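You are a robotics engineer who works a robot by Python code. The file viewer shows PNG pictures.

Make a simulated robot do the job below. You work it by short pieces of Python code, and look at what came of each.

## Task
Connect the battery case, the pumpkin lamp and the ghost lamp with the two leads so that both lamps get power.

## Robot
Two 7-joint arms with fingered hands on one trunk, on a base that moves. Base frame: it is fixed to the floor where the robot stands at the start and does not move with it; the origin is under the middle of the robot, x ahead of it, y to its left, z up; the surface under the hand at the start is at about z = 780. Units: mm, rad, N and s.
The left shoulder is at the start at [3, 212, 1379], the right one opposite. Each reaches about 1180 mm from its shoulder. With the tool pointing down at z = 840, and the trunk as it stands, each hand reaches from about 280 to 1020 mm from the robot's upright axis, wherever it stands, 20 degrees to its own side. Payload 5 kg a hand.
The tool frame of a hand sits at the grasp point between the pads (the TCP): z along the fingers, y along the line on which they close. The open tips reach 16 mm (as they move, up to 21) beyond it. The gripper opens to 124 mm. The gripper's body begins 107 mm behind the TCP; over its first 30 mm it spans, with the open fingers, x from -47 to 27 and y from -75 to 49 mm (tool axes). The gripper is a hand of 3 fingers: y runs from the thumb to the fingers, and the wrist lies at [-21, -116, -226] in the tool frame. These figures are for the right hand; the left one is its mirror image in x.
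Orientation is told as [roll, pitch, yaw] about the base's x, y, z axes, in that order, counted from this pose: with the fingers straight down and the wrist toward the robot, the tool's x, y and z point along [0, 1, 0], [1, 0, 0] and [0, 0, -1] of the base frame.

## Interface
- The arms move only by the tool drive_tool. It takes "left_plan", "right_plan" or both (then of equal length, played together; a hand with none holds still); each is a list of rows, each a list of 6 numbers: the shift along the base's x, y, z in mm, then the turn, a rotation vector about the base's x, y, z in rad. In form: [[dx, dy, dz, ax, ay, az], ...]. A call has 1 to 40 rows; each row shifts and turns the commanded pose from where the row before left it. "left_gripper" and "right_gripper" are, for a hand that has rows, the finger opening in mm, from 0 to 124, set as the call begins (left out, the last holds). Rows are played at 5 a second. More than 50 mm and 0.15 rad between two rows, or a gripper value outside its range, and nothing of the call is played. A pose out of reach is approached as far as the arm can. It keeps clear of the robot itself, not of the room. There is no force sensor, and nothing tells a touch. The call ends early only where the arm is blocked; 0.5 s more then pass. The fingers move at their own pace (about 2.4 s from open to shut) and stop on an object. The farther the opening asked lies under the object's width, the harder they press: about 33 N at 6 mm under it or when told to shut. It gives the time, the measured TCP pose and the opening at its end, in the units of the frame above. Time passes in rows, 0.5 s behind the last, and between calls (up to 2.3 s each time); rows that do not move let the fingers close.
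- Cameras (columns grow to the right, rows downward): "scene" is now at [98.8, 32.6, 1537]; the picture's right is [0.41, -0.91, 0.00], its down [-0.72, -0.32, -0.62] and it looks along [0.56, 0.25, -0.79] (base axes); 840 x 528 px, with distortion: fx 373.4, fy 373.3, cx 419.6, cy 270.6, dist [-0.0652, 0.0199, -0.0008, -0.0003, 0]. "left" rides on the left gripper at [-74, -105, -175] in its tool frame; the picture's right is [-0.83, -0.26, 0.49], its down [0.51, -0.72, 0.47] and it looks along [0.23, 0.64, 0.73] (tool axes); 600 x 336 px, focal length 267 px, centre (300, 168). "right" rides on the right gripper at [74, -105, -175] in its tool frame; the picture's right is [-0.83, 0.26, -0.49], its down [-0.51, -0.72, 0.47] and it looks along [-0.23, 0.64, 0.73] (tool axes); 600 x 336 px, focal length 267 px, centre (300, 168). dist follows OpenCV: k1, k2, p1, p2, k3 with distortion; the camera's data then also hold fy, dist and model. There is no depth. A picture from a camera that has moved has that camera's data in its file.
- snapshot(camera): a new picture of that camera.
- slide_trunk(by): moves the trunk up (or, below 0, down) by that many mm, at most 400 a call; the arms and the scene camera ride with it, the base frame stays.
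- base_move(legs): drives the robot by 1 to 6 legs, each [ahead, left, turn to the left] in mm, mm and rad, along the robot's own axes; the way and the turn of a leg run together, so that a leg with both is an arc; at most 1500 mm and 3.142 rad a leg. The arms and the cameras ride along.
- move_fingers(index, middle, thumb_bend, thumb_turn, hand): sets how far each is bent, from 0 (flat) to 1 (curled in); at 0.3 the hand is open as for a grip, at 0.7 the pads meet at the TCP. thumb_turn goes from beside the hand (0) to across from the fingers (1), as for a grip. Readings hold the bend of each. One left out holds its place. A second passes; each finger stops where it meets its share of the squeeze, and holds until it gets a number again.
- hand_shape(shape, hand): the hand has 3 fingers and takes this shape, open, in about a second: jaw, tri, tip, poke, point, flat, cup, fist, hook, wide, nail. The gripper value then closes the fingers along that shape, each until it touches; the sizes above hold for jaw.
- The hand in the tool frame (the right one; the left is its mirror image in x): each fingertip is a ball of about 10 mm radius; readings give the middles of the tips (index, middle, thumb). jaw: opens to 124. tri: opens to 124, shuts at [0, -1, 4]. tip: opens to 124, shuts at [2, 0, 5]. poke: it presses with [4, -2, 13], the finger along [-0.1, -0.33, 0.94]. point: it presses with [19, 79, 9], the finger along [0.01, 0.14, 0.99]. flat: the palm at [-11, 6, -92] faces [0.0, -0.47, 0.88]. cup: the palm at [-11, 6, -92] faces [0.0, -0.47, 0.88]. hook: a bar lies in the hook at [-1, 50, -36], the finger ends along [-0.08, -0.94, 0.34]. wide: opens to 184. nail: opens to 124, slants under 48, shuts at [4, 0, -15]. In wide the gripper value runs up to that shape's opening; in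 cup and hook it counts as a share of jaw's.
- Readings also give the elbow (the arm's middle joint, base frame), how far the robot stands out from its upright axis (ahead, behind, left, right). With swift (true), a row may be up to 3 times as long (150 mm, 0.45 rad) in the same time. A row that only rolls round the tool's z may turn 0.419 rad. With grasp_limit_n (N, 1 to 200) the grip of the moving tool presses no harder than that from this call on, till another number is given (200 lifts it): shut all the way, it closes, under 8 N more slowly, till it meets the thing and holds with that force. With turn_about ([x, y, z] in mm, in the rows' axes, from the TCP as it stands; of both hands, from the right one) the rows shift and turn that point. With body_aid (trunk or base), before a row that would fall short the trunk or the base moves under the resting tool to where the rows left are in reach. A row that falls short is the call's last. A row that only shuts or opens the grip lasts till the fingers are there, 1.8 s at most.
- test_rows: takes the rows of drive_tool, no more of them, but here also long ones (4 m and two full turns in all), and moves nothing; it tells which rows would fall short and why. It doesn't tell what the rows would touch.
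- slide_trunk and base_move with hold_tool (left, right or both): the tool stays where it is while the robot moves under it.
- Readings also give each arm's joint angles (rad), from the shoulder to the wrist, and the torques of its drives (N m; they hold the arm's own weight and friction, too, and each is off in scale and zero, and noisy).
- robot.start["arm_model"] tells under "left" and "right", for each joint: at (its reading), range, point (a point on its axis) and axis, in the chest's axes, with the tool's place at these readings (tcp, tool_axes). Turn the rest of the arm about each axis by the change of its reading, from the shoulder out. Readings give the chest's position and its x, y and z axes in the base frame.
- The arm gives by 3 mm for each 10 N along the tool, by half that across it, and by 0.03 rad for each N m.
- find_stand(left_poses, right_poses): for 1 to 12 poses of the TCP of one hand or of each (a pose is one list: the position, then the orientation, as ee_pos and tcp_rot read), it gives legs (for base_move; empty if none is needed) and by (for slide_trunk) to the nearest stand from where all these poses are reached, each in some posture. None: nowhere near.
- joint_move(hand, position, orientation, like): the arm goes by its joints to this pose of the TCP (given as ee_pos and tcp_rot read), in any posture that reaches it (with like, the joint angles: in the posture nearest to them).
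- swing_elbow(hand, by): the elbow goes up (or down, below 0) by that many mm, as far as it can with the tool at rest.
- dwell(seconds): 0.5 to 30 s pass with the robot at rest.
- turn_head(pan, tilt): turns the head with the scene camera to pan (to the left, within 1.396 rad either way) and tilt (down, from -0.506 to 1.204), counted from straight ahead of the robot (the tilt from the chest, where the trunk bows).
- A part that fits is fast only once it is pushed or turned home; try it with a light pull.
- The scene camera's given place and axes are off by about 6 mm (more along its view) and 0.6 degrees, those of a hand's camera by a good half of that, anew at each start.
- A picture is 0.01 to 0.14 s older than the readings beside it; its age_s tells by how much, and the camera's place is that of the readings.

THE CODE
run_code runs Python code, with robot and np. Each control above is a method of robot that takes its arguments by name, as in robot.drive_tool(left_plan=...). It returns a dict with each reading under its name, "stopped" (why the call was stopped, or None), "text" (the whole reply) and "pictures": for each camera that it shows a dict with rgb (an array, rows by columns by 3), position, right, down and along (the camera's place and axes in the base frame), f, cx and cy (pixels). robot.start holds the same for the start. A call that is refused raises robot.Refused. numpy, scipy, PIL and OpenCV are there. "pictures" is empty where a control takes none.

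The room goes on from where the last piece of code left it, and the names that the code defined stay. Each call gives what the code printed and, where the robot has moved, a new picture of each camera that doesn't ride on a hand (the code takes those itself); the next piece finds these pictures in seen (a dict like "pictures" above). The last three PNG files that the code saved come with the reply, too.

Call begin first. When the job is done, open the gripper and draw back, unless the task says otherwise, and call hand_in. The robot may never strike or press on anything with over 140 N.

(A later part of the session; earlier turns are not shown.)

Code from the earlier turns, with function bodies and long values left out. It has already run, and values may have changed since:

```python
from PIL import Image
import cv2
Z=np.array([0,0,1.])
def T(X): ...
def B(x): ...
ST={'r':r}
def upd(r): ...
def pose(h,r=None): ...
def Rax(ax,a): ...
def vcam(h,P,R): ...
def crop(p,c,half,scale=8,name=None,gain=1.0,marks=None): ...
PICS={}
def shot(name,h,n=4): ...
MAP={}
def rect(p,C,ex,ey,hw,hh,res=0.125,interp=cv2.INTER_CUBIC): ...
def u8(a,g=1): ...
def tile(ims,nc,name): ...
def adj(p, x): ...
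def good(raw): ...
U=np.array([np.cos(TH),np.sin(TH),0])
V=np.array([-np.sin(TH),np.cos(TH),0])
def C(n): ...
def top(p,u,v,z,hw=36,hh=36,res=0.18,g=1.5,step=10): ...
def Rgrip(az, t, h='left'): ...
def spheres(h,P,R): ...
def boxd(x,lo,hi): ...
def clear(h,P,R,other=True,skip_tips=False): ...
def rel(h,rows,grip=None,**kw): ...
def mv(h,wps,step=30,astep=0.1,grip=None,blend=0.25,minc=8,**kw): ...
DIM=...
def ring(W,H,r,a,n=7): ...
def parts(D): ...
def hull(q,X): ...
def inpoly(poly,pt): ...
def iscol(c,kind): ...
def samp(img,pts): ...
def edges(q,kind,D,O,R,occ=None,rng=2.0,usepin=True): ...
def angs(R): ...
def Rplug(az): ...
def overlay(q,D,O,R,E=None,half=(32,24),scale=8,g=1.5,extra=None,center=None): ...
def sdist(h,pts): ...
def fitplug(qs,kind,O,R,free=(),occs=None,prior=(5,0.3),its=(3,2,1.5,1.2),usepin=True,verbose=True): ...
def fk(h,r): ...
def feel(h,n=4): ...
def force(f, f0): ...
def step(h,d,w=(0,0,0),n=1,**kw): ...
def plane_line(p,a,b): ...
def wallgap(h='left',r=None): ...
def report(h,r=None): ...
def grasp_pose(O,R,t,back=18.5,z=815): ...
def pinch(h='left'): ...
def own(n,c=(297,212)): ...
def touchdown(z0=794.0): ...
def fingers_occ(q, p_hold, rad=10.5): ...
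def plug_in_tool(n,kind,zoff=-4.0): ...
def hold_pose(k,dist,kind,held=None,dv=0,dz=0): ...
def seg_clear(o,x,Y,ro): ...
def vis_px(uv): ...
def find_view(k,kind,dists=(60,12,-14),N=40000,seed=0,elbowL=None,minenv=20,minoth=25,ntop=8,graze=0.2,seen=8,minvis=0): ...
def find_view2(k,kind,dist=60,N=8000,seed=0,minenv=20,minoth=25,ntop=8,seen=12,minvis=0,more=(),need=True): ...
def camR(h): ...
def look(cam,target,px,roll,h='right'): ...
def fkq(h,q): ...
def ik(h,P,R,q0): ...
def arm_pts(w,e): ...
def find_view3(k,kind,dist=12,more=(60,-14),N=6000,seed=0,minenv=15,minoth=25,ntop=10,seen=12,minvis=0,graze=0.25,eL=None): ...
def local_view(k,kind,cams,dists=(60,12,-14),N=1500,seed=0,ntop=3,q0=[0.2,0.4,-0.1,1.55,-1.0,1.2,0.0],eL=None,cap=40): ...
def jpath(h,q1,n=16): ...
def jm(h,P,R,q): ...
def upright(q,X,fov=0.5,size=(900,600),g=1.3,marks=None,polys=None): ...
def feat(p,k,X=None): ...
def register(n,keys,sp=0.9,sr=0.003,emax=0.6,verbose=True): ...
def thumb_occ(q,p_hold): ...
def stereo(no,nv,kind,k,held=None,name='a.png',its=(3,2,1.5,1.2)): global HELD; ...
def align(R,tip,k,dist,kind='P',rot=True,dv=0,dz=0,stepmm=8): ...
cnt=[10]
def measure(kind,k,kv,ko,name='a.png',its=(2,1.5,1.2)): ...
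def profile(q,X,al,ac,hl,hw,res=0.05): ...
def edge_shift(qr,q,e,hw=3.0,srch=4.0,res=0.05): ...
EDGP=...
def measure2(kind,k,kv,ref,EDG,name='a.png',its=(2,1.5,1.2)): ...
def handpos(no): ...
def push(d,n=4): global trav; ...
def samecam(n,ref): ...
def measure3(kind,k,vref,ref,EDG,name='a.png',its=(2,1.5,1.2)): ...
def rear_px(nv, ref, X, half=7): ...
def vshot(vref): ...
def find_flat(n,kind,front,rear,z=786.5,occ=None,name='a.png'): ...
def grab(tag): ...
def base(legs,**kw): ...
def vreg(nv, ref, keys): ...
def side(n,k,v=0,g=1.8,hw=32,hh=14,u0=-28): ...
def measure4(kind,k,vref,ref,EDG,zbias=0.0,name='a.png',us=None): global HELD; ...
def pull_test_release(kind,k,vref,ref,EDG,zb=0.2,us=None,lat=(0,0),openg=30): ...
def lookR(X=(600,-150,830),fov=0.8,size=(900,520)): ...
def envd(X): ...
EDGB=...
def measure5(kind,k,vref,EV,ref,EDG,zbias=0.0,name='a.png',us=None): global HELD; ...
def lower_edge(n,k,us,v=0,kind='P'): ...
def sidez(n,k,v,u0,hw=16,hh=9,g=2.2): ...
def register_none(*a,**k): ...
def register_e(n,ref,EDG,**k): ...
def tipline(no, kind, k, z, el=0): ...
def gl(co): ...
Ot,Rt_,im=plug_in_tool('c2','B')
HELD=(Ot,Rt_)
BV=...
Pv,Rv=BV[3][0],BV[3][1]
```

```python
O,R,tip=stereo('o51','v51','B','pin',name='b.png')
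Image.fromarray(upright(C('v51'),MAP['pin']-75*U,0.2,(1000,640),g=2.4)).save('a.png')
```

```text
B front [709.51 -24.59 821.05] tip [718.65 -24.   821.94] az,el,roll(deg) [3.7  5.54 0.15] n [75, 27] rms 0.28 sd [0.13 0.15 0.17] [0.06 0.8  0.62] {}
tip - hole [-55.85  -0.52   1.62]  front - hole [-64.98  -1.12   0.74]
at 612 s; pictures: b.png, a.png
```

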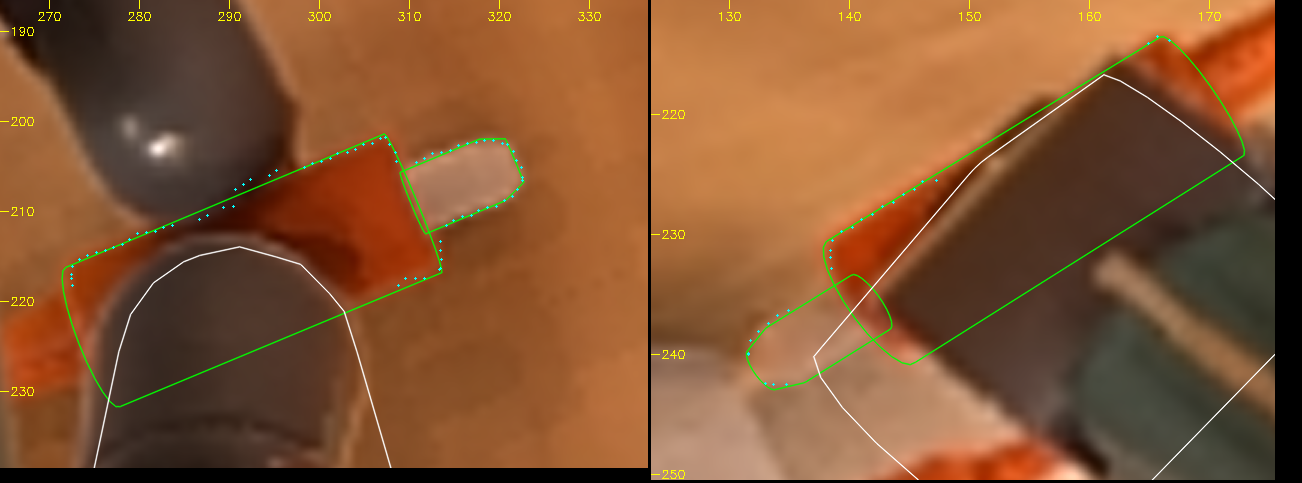

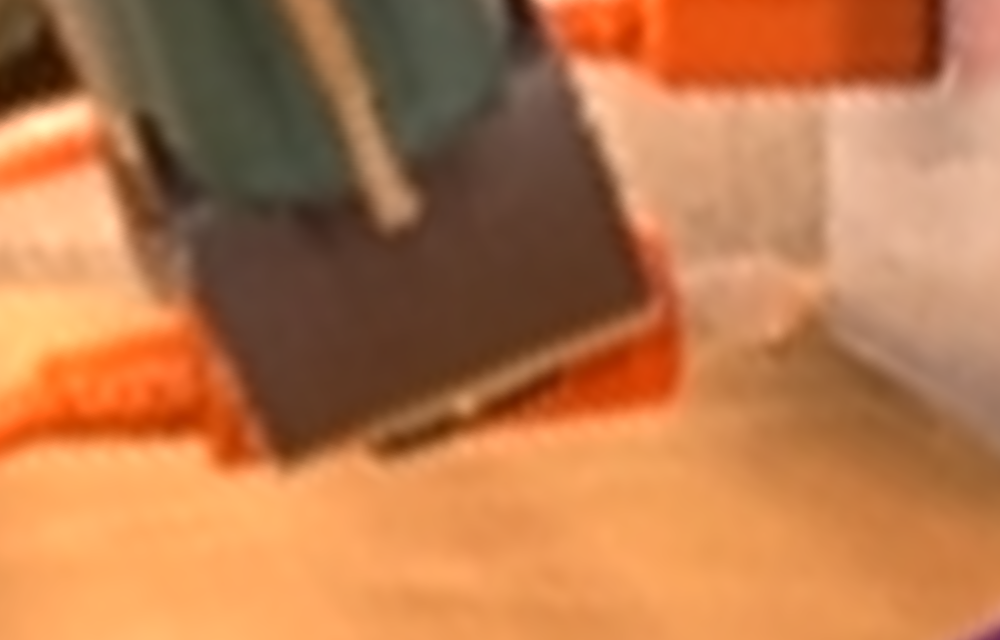

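```python
r=rel('left',[[0]*6]*3,grip=0,grasp_limit_n=40)
f=feel('left',4); print(f['gap'],f['tips'][[0,2]].ravel())
shot('v52','right',6); shot('o52','left',6)
register('v52',['pin','pI','pO']); register('o52',['pin','pI','pO'])
O,R,tip=stereo('o52','v52','B','pin',name='b.png')
for d_ in (60,12,0,-9.2,-13):
    P_,R_=hold_pose('pin',d_,'B'); X_,r_=spheres('left',P_,R_); e_=envd(X_)
    print(d_,T(P_),T(R_[:,2]),clear('left',P_,R_),{k:(int((e_[k]-r_).argmin()),T(X_[(e_[k]-r_).argmin()]).round().tolist(),r_[(e_[k]-r_).argmin()]) for k in ('pump','pbox')})
```

```text
1.7 [ -5.9  10.8 -13.5  -3.9 -14.6 -15.9]
v52 shift [ 0.22 -0.59  0.22] [1.84 1.1  1.22] {'pin': ([-0.02, -0.08], 34, 0.0), 'pI': ([0.05, 0.11], 94, 0.0)}
o52 shift [0.67 0.97 0.99] [-4.64 -0.55 -0.85] {'pin': ([-0.02, 0.12], 31, 0.0), 'pI': ([0.01, -0.0], 89, 0.0), 'pO': ([0.04, -0.12], 120, 0.3)}
B front [709.57 -25.17 821.22] tip [718.71 -24.84 822.2 ] az,el,roll(deg) [2.08 6.11 0.32] n [71, 30] rms 0.29 sd [0.13 0.15 0.16] [0.06 0.73 0.59] {}
tip - hole [-55.78  -1.36   1.88]  front - hole [-64.93  -1.7    0.91]
60 [688.43 -20.61 810.42] [ 0.24 -0.02 -0.97] {'table': 34, 'lead': 38, 'other': 52} {'pump': (12, [669.0, -74.0, 894.0], np.float64(25.0)), 'pbox': (0, [690.0, -3.0, 825.0], np.float64(10.0))}
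12 [736.43 -20.61 810.42] [ 0.24 -0.02 -0.97] {'lead': 27, 'pbox': 27, 'pump': 28} {'pump': (12, [717.0, -74.0, 894.0], np.float64(25.0)), 'pbox': (0, [738.0, -3.0, 825.0], np.float64(10.0))}
0 [748.43 -20.61 810.42] [ 0.24 -0.02 -0.97] {'pbox': 15, 'pump': 16, 'lead': 28} {'pump': (12, [729.0, -74.0, 894.0], np.float64(25.0)), 'pbox': (0, [750.0, -3.0, 825.0], np.float64(10.0))}
-9.2 [757.63 -20.61 810.42] [ 0.24 -0.02 -0.97] {'pbox': 6, 'pump': 7, 'lead': 27} {'pump': (12, [738.0, -74.0, 894.0], np.float64(25.0)), 'pbox': (0, [759.0, -3.0, 825.0], np.float64(10.0))}
-13 [761.43 -20.61 810.42] [ 0.24 -0.02 -0.97] {'pbox': 2, 'pump': 3, 'lead': 27} {'pump': (12, [742.0, -74.0, 894.0], np.float64(25.0)), 'pbox': (0, [763.0, -3.0, 825.0], np.float64(10.0))}
at 615 s; pictures: scene, b.png
```

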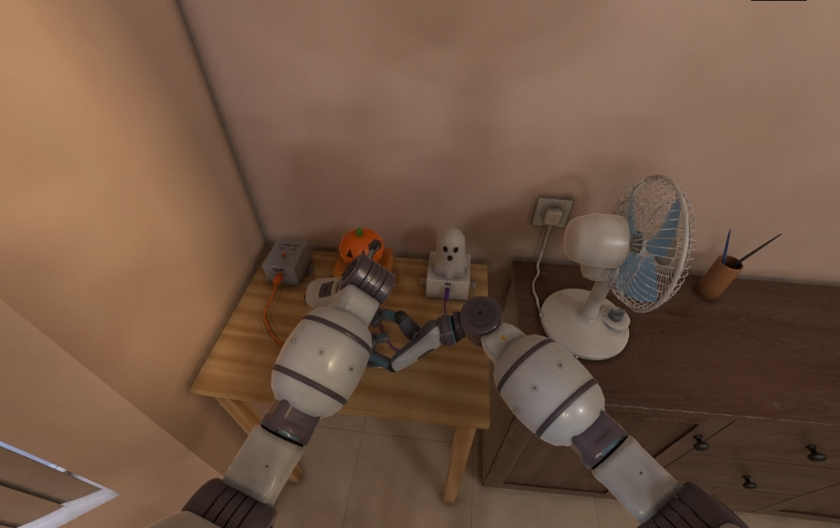

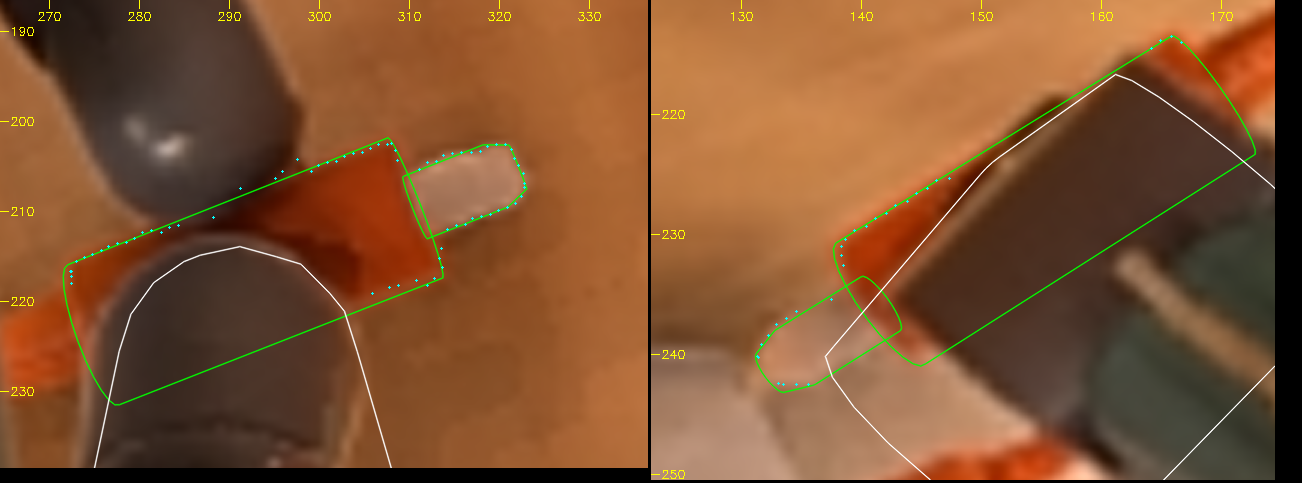

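```python
print(EDGP); print(EDGB)
def hold_roll(k,dist,kind,roll):
    Ot,Rt_=HELD; R=Rax(U,-roll)@Rplug(0)@Rt_.T
    return MAP[k]-U*(dist+DIM[kind]['Lp'])-R@Ot,R
for roll in (0,0.3,0.45,0.6):
    for d_ in (60,-9.2):
        P_,R_=hold_roll('pin',d_,'B',roll); qq,pt=ik('left',P_,R_,ST['r']['left_joint angles'])
        print(roll,d_,T(P_).round(),T(R_[:,2]),clear('left',P_,R_),'cam',T(vcam('left',P_,R_)['position']).round(),qq,T(pt[3]).round())
```

```text
{'tr1': (array([782.17, 173.96, 850.5 ]), array([0.93, 0.38, 0.  ]), array([-0.38,  0.93,  0.  ]), 8), 'tr2': (array([819.22, 189.05, 850.5 ]), array([0.93, 0.38, 0.  ]), array([-0.38,  0.93,  0.  ]), 10), 'br1': (array([788.28, 177.52, 780.5 ]), array([0.93, 0.38, 0.  ]), array([-0.38,  0.93,  0.  ]), 12), 'br2': (array([846.62, 201.29, 780.5 ]), array([0.93, 0.38, 0.  ]), array([-0.38,  0.93,  0.  ]), 8), 'tabR': (array([827.33, 169.14, 780.5 ]), array([0.93, 0.38, 0.  ]), array([-0.38,  0.93,  0.  ]), 7), 'tabF': (array([813.84, 173.9 , 782.  ]), array([-0.38,  0.93,  0.  ]), array([0.93, 0.38, 0.  ]), 6), 'tabB': (array([835.32, 182.65, 782.  ]), array([-0.38,  0.93,  0.  ]), array([0.93, 0.38, 0.  ]), 6)}
{'tr1': (array([689.74, 400.85, 850.5 ]), array([0.93, 0.38, 0.  ]), array([-0.38,  0.93,  0.  ]), 8), 'tr2': (array([717.52, 412.17, 850.5 ]), array([0.93, 0.38, 0.  ]), array([-0.38,  0.93,  0.  ]), 10), 'br1': (array([695.84, 404.42, 780.5 ]), array([0.93, 0.38, 0.  ]), array([-0.38,  0.93,  0.  ]), 12), 'br2': (array([749.56, 426.3 , 780.5 ]), array([0.93, 0.38, 0.  ]), array([-0.38,  0.93,  0.  ]), 8), 'tabR': (array([735.71, 396.68, 780.5 ]), array([0.93, 0.38, 0.  ]), array([-0.38,  0.93,  0.  ]), 7), 'tabF': (array([721.59, 400.87, 782.  ]), array([-0.38,  0.93,  0.  ]), array([0.93, 0.38, 0.  ]), 6),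 'tabB': (array([743.35, 409.73, 782.  ]), array([-0.38,  0.93,  0.  ]), array([0.93, 0.38, 0.  ]), 6)}
0 60 [688. -21. 810.] [ 0.24 -0.02 -0.97] {'table': 34, 'lead': 38, 'other': 52} cam [ 719. -120. 1000.] [ 0.45  0.18 -0.31  1.59 -0.41 -1.78  1.8 ] [198. -12. 942.]
0 -9.2 [758. -21. 810.] [ 0.24 -0.02 -0.97] {'pbox': 6, 'pump': 7, 'lead': 27} cam [ 789. -120. 1000.] [ 0.59  0.14 -0.32  1.37 -0.4  -1.71  1.81] [258. -27. 970.]
0.3 60 [688. -24. 810.] [ 0.24 -0.31 -0.92] {'table': 28, 'lead': 48, 'pbox': 75} cam [ 719.  -63. 1020.] [ 0.42  0.16 -0.15  1.63 -0.15 -1.75  1.74] [190. -13. 938.]
0.3 -9.2 [758. -24. 810.] [ 0.24 -0.31 -0.92] {'pbox': 6, 'pump': 8, 'table': 28} cam [ 789.  -63. 1020.] [ 0.57  0.14 -0.16  1.42 -0.15 -1.68  1.74] [252. -23. 967.]
0.45 60 [688. -25. 810.] [ 0.24 -0.44 -0.87] {'table': 23, 'lead': 53, 'pbox': 75} cam [ 719.  -32. 1024.] [ 0.42  0.16 -0.06  1.63 -0.02 -1.74  1.71] [188. -14. 938.]
0.45 -9.2 [758. -25. 810.] [ 0.24 -0.44 -0.87] {'pbox': 6, 'pump': 10, 'table': 23} cam [ 789.  -32. 1024.] [ 0.56  0.14 -0.08  1.41 -0.03 -1.67  1.71] [250. -21. 966.]
0.6 60 [688. -27. 811.] [ 0.24 -0.56 -0.79] {'table': 17, 'lead': 58, 'pbox': 75} cam [ 719.   -2. 1023.] [ 0.42  0.15  0.02  1.61  0.11 -1.73  1.68] [188. -14. 937.]
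0.6 -9.2 [758. -27. 811.] [ 0.24 -0.56 -0.79] {'pbox': 6, 'pump': 12, 'table': 17} cam [ 789.   -2. 1023.] [ 0.56  0.14 -0.    1.4   0.1  -1.66  1.67] [250. -19. 966.]
at 615 s; pictures: none, as the robot has not moved
```

```python
P_,R_=hold_roll('pin',55,'B',0.45)
mv('left',[(P_,R_)],step=8,astep=0.04)
upd(robot.dwell(seconds=1))
shot('v53','right',6); shot('o53','left',6)
register('v53',['pin','pI','pO']); register('o53',['pin','pI','pO'])
O,R,tip=stereo('o53','v53','B','pin',name='b.png')
tile([cv2.resize(u8(np.asarray(PICS['o53']['rgb']).astype(float),1.4),None,fx=1.5,fy=1.5),upright(C('v53'),MAP['pin']-70*U,0.2,(700,500),g=2.4)],2,'a.png')
```

```text
left cmd [693.43 -25.21 810.16] meas-cmd [1.92 1.51 0.04] [2.66 1.88 0.58] elbow [194.  15. 947.] gap 1.6 q [0.442, 0.222, -0.138, 1.604, 0.054, -1.73, 1.784]
   forearm {'pump': 141, 'stem': 150}
   clear {'table': 23, 'lead': 37, 'other': 47}
v53 shift [ 0.06 -0.59  0.33] [1.84 1.02 1.42] {'pin': ([0.02, -0.01], 32, 0.0), 'pI': ([-0.04, -0.02], 93, 0.0)}
o53 shift [ 0.15  0.48 -0.08] [-0.98  0.28  0.34] {'pin': ([-0.01, 0.0], 35, 0.0), 'pI': ([0.02, 0.01], 90, 0.0)}
B front [713.7  -22.81 819.96] tip [722.86 -22.81 820.77] az,el,roll(deg) [ -0.02   5.08 -25.52] n [73, 63] rms 0.41 sd [0.19 0.13 0.13] [0.06 0.39 0.41] {}
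tip - hole [-51.63   0.66   0.46]  front - hole [-60.8    0.66  -0.36]
at 619 s; pictures: scene, b.png, a.png
```

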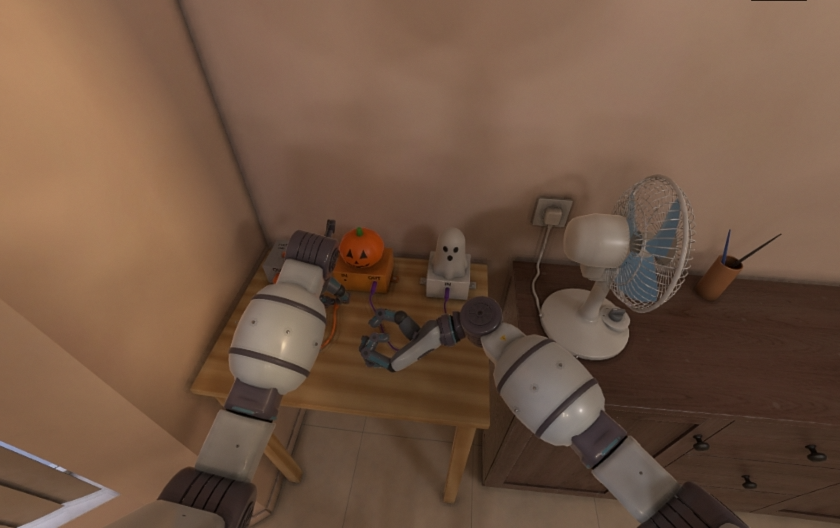

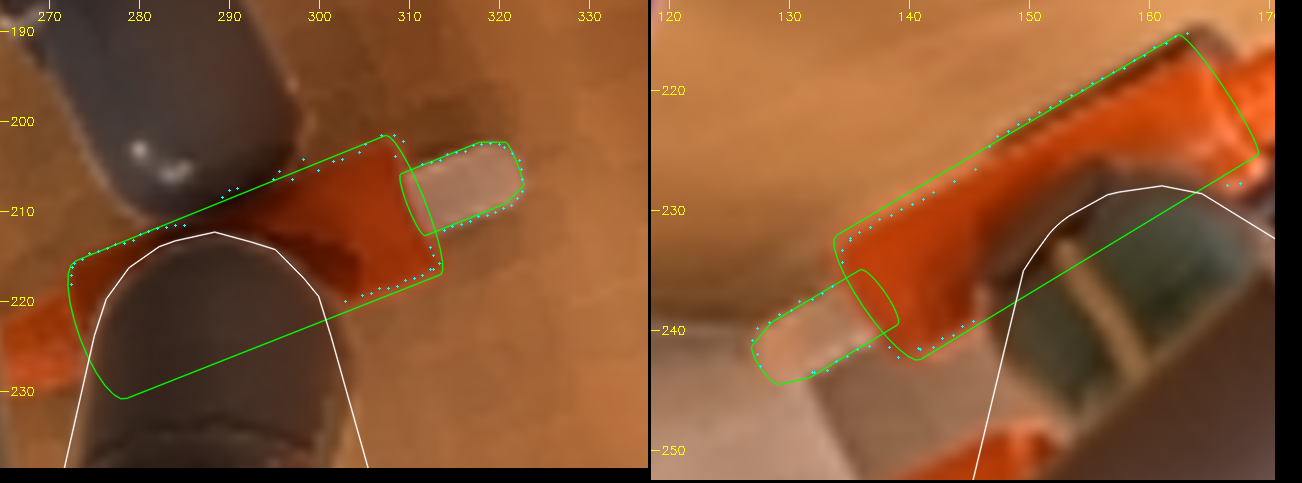

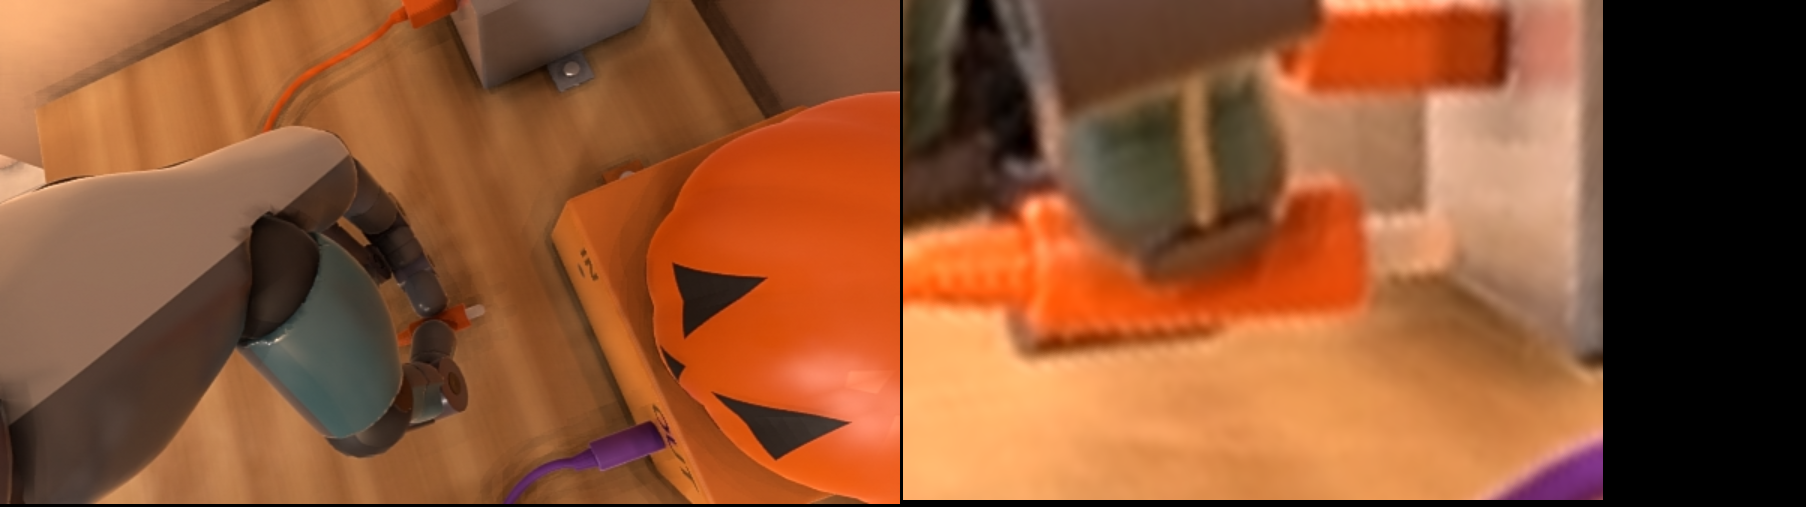

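```python
def sidez2(n,k,v,u0,hw=24,hh=10,g=2.2,res=0.04):
    im=u8(rect(C(n),MAP[k]+u0*U+v*V,U,-Z,hw,hh,res)[0],g).copy()
    for zz in range(-9,10):
        cv2.line(im,(0,int((hh-zz)/res)),(14,int((hh-zz)/res)),(255,255,0),1); cv2.putText(im,str(zz),(16,int((hh-zz)/res)+4),cv2.FONT_HERSHEY_SIMPLEX,0.4,(255,255,0),1)
        for uu in np.arange(-100,12,4): cv2.circle(im,(int((uu-u0+hw)/res),int((hh-zz)/res)),1,(0,255,0) if zz else (0,0,255),-1)
    for uu in np.arange(-100,12,4): cv2.putText(im,str(uu),(int((uu-u0+hw)/res)-10,12),cv2.FONT_HERSHEY_SIMPLEX,0.4,(255,255,0),1)
    return im
Image.fromarray(sidez2('v53','pin',0.7,-72)).save('a.png')
```

```text
at 619 s; pictures: a.png
```

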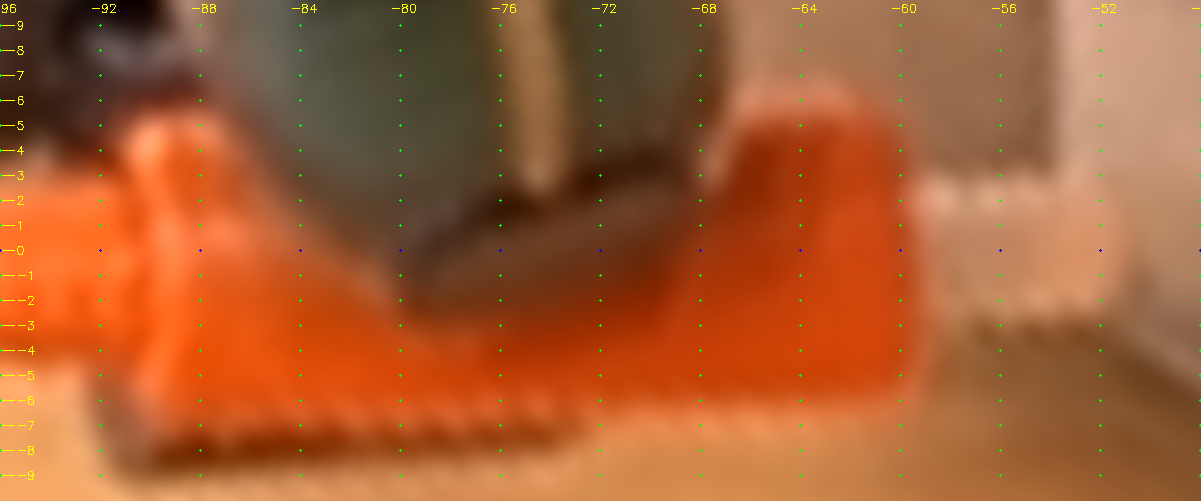

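```python
q_=C('o53')
tile([top(q_,795,0,850.5,g=1.8),top(q_,815,25,782,g=2.0),top(q_,752,-104,820.3,g=2.0),top(q_,810,95,782,hw=36,hh=46,g=2.0)],2,'a.png')
```

```text
at 619 s; pictures: a.png
```

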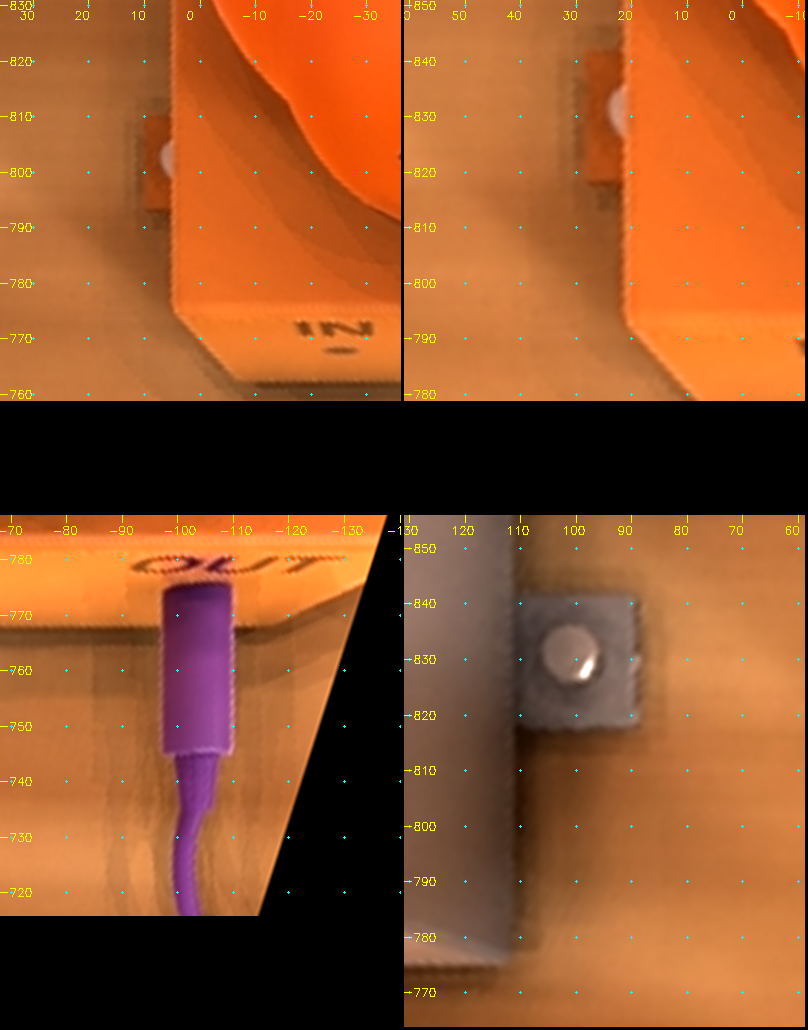

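```python
EDGI={'tl':(B([786,5,850.5]),U,V,7),'pl':(B([756,-97.3,820.3]),U,V,7),'pr':(B([756,-109.8,820.3]),U,V,7),'pe':(B([745,-103.5,820.3]),V,U,5),
      'btR':(B([830,88.5,782]),U,V,7),'btF':(B([817.5,97,782]),V,U,6),'ptL':(B([830,28,782]),U,V,7),'ptF':(B([818,25,782]),V,U,2)}
def ownfit(no,k,z,el,show=True):
    global HELD
    po=PICS[no]; qo=C(no); O,R=po['P']+po['R']@HELD[0],po['R']@HELD[1]; O=O.copy(); O[2]=MAP[k][2]+z; a=angs(R)
    R=Rax(Rplug(a[0])[:,1],-el)@Rplug(a[0])
    O,R,D,E=fitplug([qo],'B',O,R,occs=[fingers_occ(qo,po)[1:]],prior=(np.array([4,4,0.02]),np.array([0.001,0.001,0.2])),its=(3,2,1.5,1.2),verbose=False)
    tip=O+R[:,0]*D['Lp']; print('az,el',np.degrees(angs(R))[:2],'tip - hole',T(tip-MAP[k]),'front - hole',T(O-MAP[k]))
    HELD=(po['R'].T@(O-po['P']),po['R'].T@R)
    return O,R,tip,overlay(qo,D,O,R,E[0],half=(36,26),scale=7,g=1.6)
O,R,tip,im=ownfit('o53','pin',-0.05,np.radians(2.3))
align(R,tip,'pin',25,'B')
upd(robot.dwell(seconds=1))
shot('v54','right',6); shot('o54','left',6)
register('v54',['pin','pI']); register('o54',['pin','pI']); O,R,tip,im=ownfit('o54','pin',0,0)
register_e('o54','o53',EDGI); O,R,tip,im=ownfit('o54','pin',0,0)
Image.fromarray(sidez2('v54','pin',T(O-MAP['pin'])[1],-44)).save('a.png')
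tile([im,u8(np.asarray(PICS['o54']['rgb']).astype(float),1.4)],2,'b.png')
```

```text
az,el [0.13 2.3 ] tip - hole [-51.53   0.62   0.32] front - hole [-60.72   0.6   -0.05]
shift [26.13 -0.55  0.85] turn deg [ 0.    2.3  -0.13]
v54 shift [ 0.   -0.58  0.43] [1.86 1.14 1.48] {'pin': ([0.05, 0.04], 32, 0.0), 'pI': ([-0.09, -0.1], 94, 0.0)}
o54 no marks
az,el [0.45 0.  ] tip - hole [-25.13   0.55  -0.  ] front - hole [-34.33   0.48  -0.  ]
o54 shift [0.61 0.22 0.7 ] [-2.55  0.07 -4.14] {'tl': (0.01, 1.0), 'pl': (-0.05, 0.99), 'pr': (0.04, 0.99), 'pe': (-0.03, 0.98), 'btR': (-0.03, 0.97), 'btF': (0.03, 0.96), 'ptL': (0.01, 0.98)}
az,el [0.78 0.  ] tip - hole [-24.82  -0.26  -0.  ] front - hole [-34.02  -0.39  -0.  ]
at 621 s; pictures: scene, a.png, b.png
```

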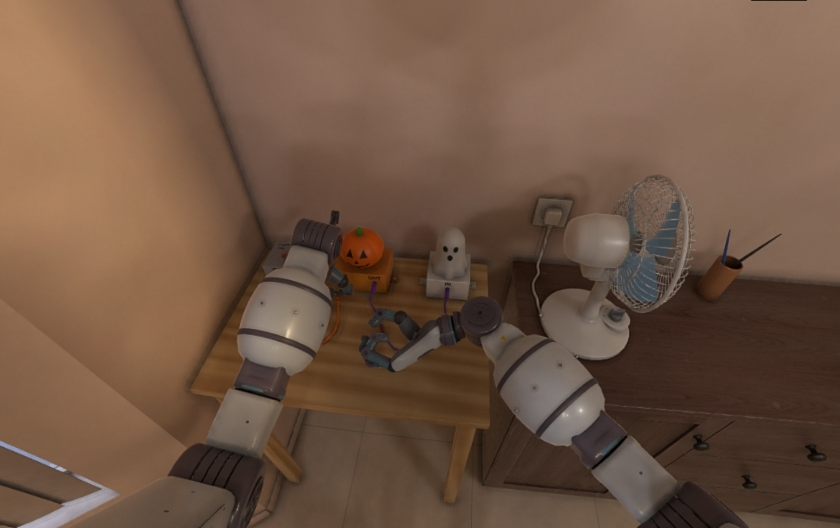

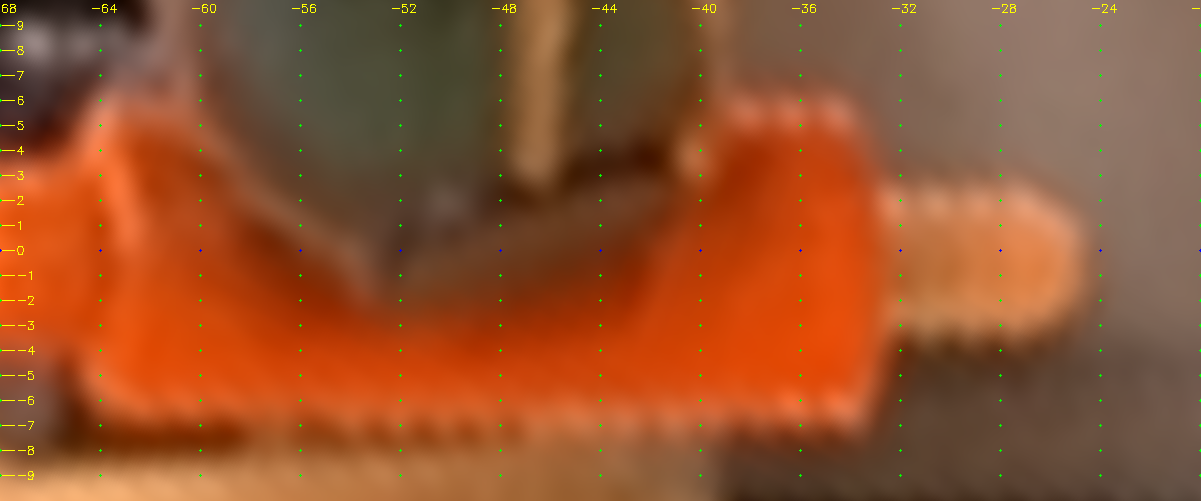

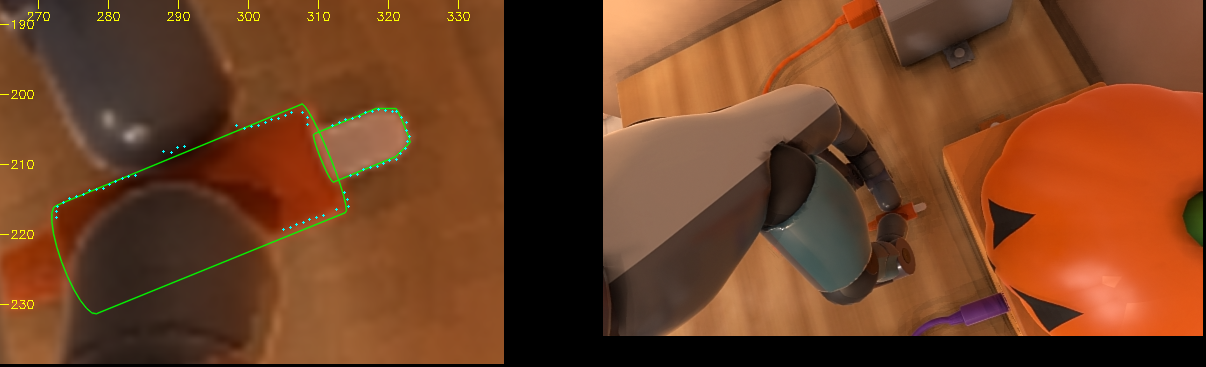

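```python
step('left',[21.5,0.25,0.45],n=5)
upd(robot.dwell(seconds=1))
def meas6(z=0.0,u0=-20):
    cnt[0]+=1; nv,no='w%d'%cnt[0],'p%d'%cnt[0]
    shot(nv,'right',6); shot(no,'left',6); samecam(nv,'v54'); register_e(nv,'v54',EVI,minsc=0.85); register_e(no,'o53',EDGI)
    O,R,tip,im=ownfit(no,'pin',z,0)
    Image.fromarray(sidez2(nv,'pin',T(O-MAP['pin'])[1],u0)).save('a.png')
    tile([im,u8(np.asarray(PICS[no]['rgb']).astype(float),1.4)],2,'b.png')
    return O,R,tip,no,nv
S_=T(MAP['pin'])
EVI={'pt':(B([756,-103.6,826.5]),U,Z,7),'pb':(B([756,-103.6,814.1]),U,Z,7),'pe':(B([745,-103.6,820.3]),Z,U,4),'top':(B([774.5,-70,850.5]),V,Z,20),'bot':(B([774.5,-70,780.5]),V,Z,20)}
O,R,tip,no,nv=meas6()
```

```text
w51 shift [ 0.27 -0.82  0.24] [1.38 0.98 0.95] {'pt': (0.02, 0.99), 'pb': (-0.04, 1.0), 'pe': (0.01, 0.97), 'top': (-0.01, 0.94)}
p51 shift [1.52 0.8  2.11] [-3.85  1.58 -7.33] {'tl': (-0.02, 0.92), 'pl': (0.03, 0.99), 'btR': (-0.02, 0.95), 'btF': (0.35, 0.99), 'ptL': (-0.01, 0.98), 'ptF': (-0.39, 0.76)}
az,el [ 0.94 -0.  ] tip - hole [-1.62 -0.42  0.  ] front - hole [-10.82  -0.57   0.  ]
at 624 s; pictures: scene, a.png, b.png
```

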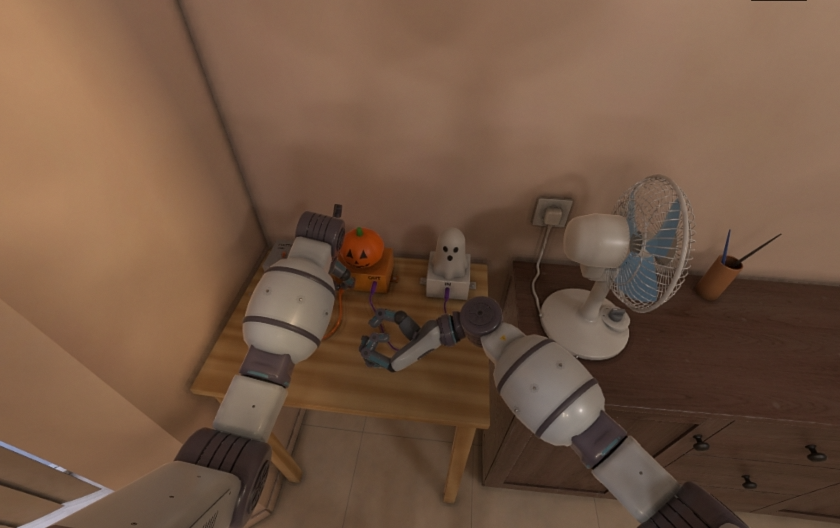

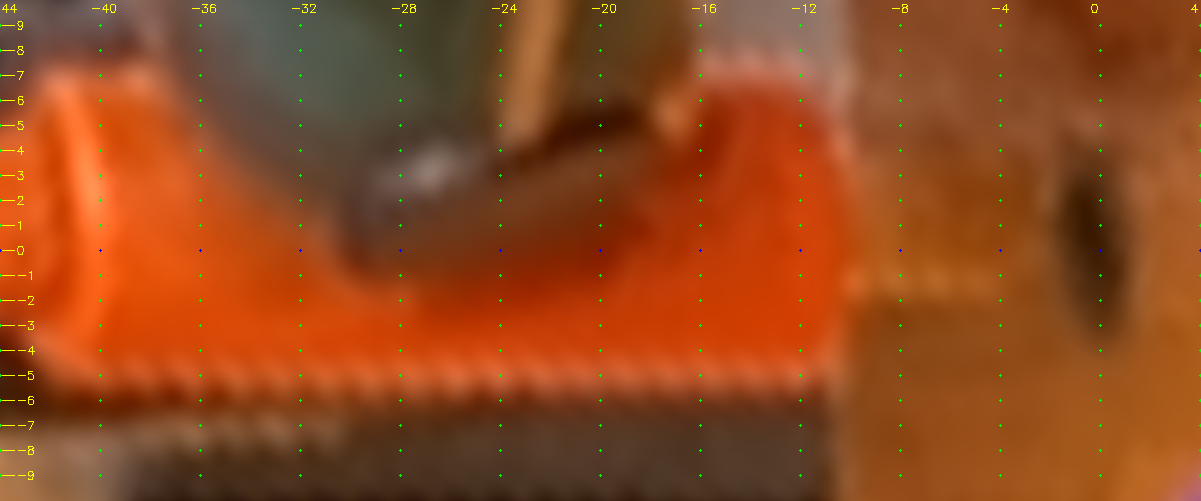

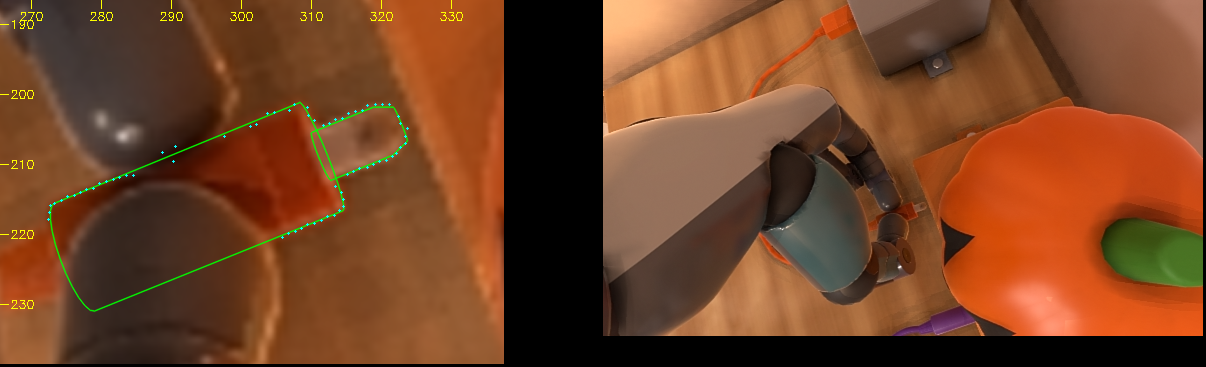

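```python
step('left',[0,0.4,-0.8])
upd(robot.dwell(seconds=1))
O,R,tip,no,nv=meas6()
P_,R_=pose('left'); print(clear('left',P_+11.5*U,R_))
```

```text
w52 shift [ 0.22 -0.82  0.29] [1.32 1.01 0.93] {'pt': (-0.01, 0.99), 'pb': (-0.01, 1.0), 'pe': (0.01, 0.97), 'top': (-0.01, 0.95)}
p52 shift [0.52 0.54 0.19] [-2.41  0.78 -2.63] {'tl': (-0.01, 0.94), 'pl': (-0.0, 0.99), 'btR': (-0.04, 0.97), 'btF': (0.08, 0.99), 'ptL': (0.04, 0.97), 'ptF': (-0.08, 0.89)}
az,el [ 1.06 -0.  ] tip - hole [-2.67  0.68 -0.  ] front - hole [-11.86   0.51  -0.  ]
{'pbox': 8, 'pump': 11, 'table': 24}
at 625 s; pictures: scene, a.png, b.png
```

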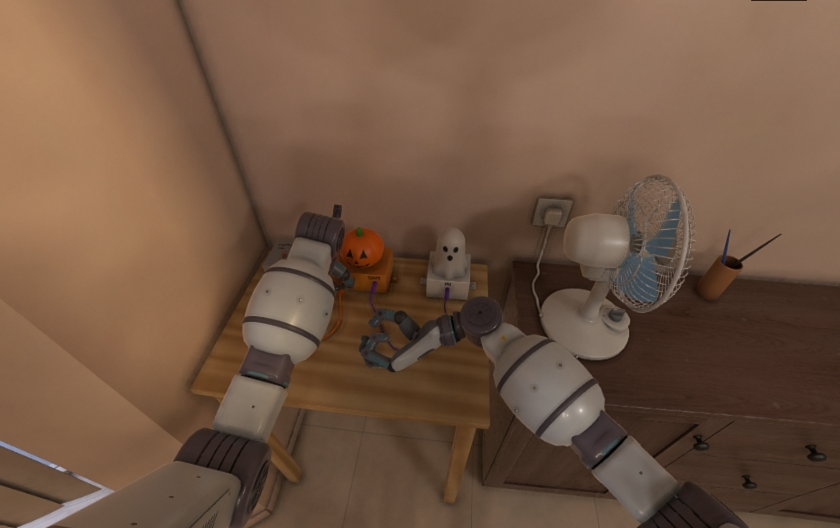

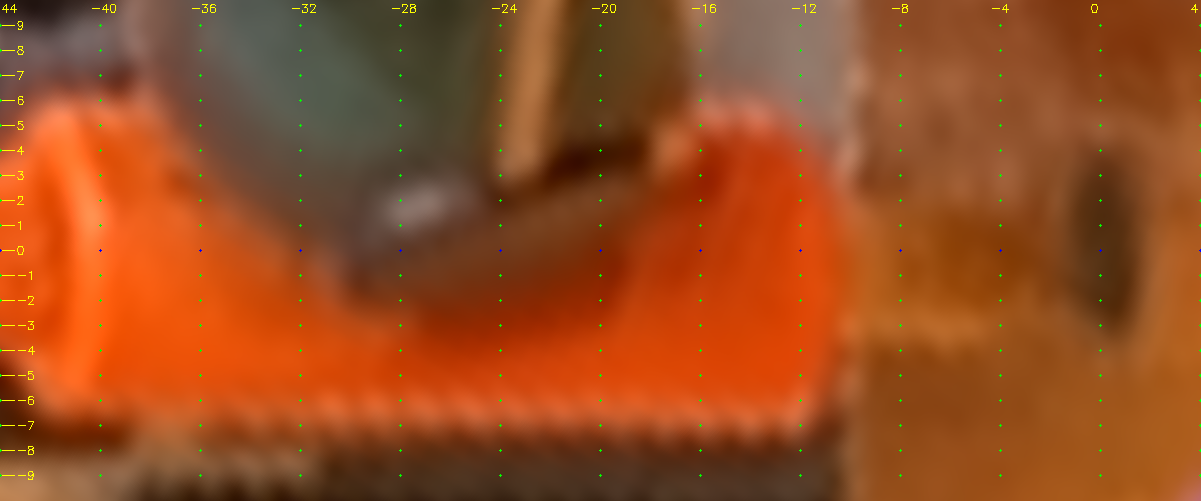

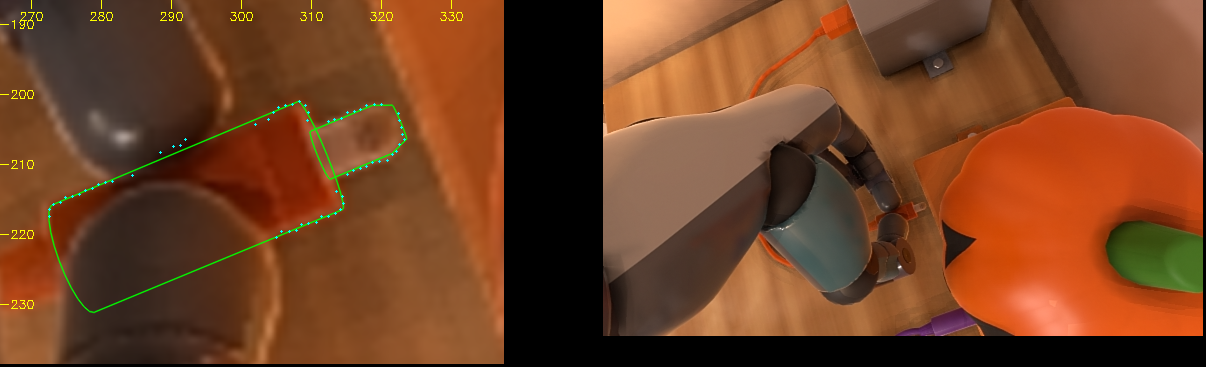

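```python
step('left',[1.0,-0.3,0.35])
upd(robot.dwell(seconds=1))
O,R,tip,no,nv=meas6()
```

```text
w53 shift [ 0.24 -0.85  0.29] [1.3  1.08 0.89] {'pt': (-0.01, 0.99), 'pb': (-0.01, 1.0), 'pe': (0.01, 0.96), 'top': (-0.01, 0.94)}
p53 shift [0.36 0.51 0.54] [-1.65  0.39 -1.78] {'tl': (-0.02, 0.94), 'pl': (0.0, 0.99), 'btR': (-0.05, 0.99), 'btF': (0.06, 0.99), 'ptL': (0.05, 0.97), 'ptF': (-0.06, 0.86)}
az,el [ 0.91 -0.  ] tip - hole [-1.82 -0.24  0.  ] front - hole [-11.02  -0.38   0.  ]
at 627 s; pictures: scene, a.png, b.png
```

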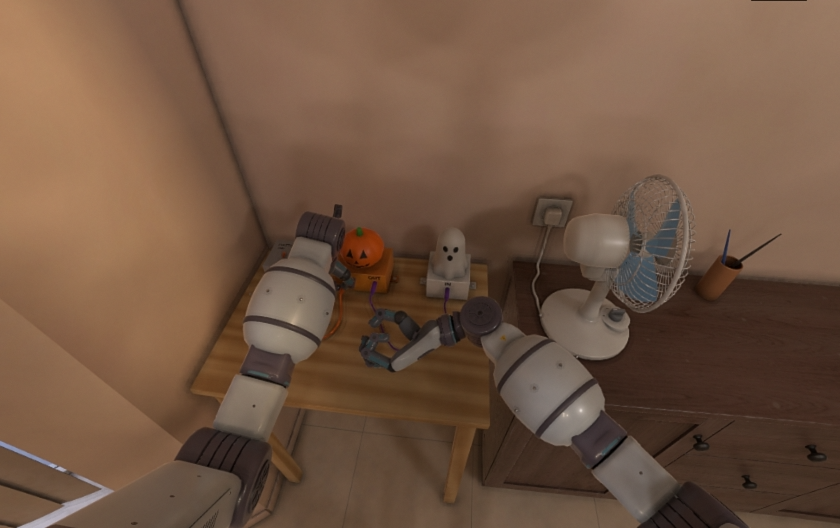

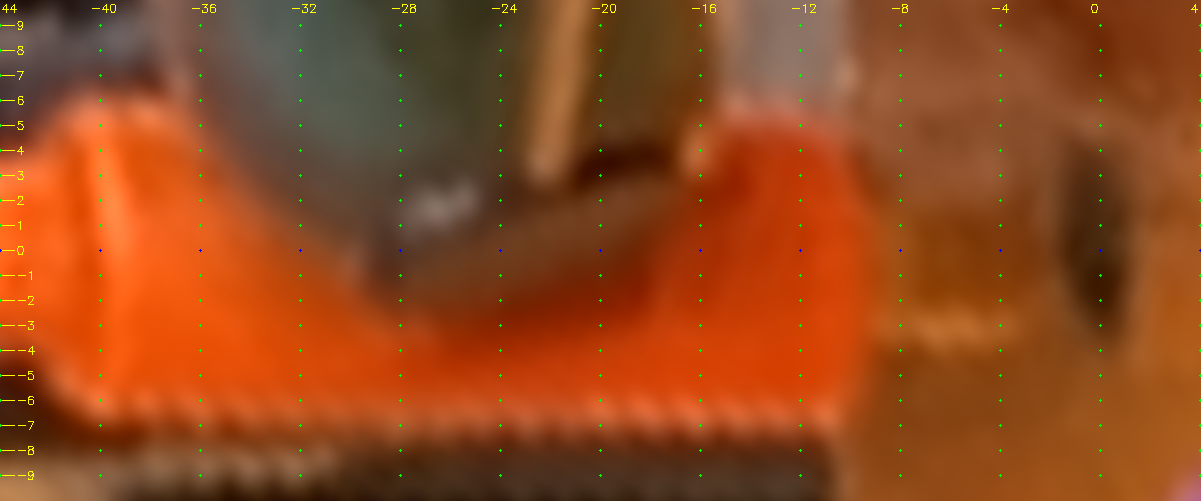

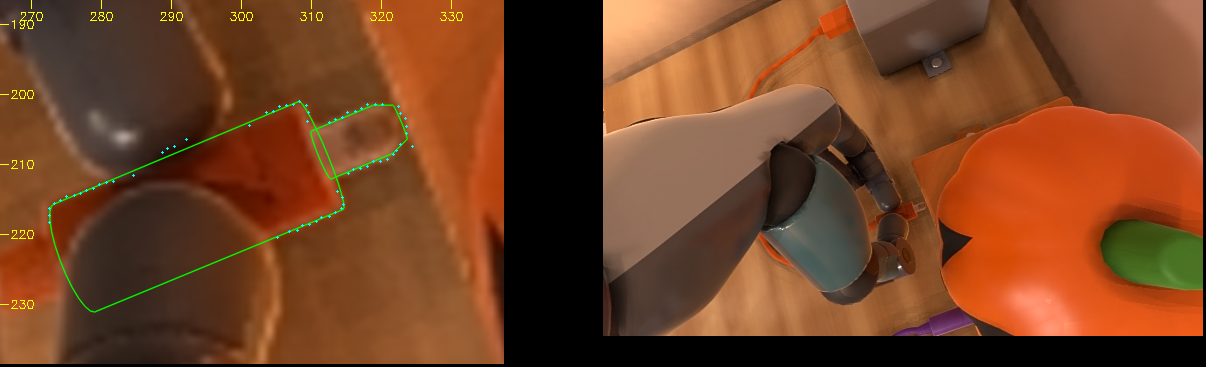

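```python
step('left',[0.3,0.1,0.45])
f0=feel('left',8); trav=0
O,R,tip,no,nv=meas6()
```

```text
w54 shift [ 0.24 -0.9   0.24] [1.17 1.02 0.82] {'pt': (-0.02, 0.99), 'pb': (-0.01, 1.0), 'pe': (0.01, 0.96), 'top': (-0.02, 0.94)}
p54 shift [ 0.19  0.49 -0.9 ] [-2.08  0.89  1.63] {'tl': (0.01, 0.96), 'pl': (-0.04, 0.99), 'btR': (-0.06, 0.96), 'btF': (-0.09, 0.99), 'ptL': (0.08, 0.98), 'ptF': (0.08, 0.96)}
az,el [ 0.61 -0.  ] tip - hole [-2.13 -0.19  0.  ] front - hole [-11.33  -0.29   0.  ]
at 631 s; pictures: scene, a.png, b.png
```

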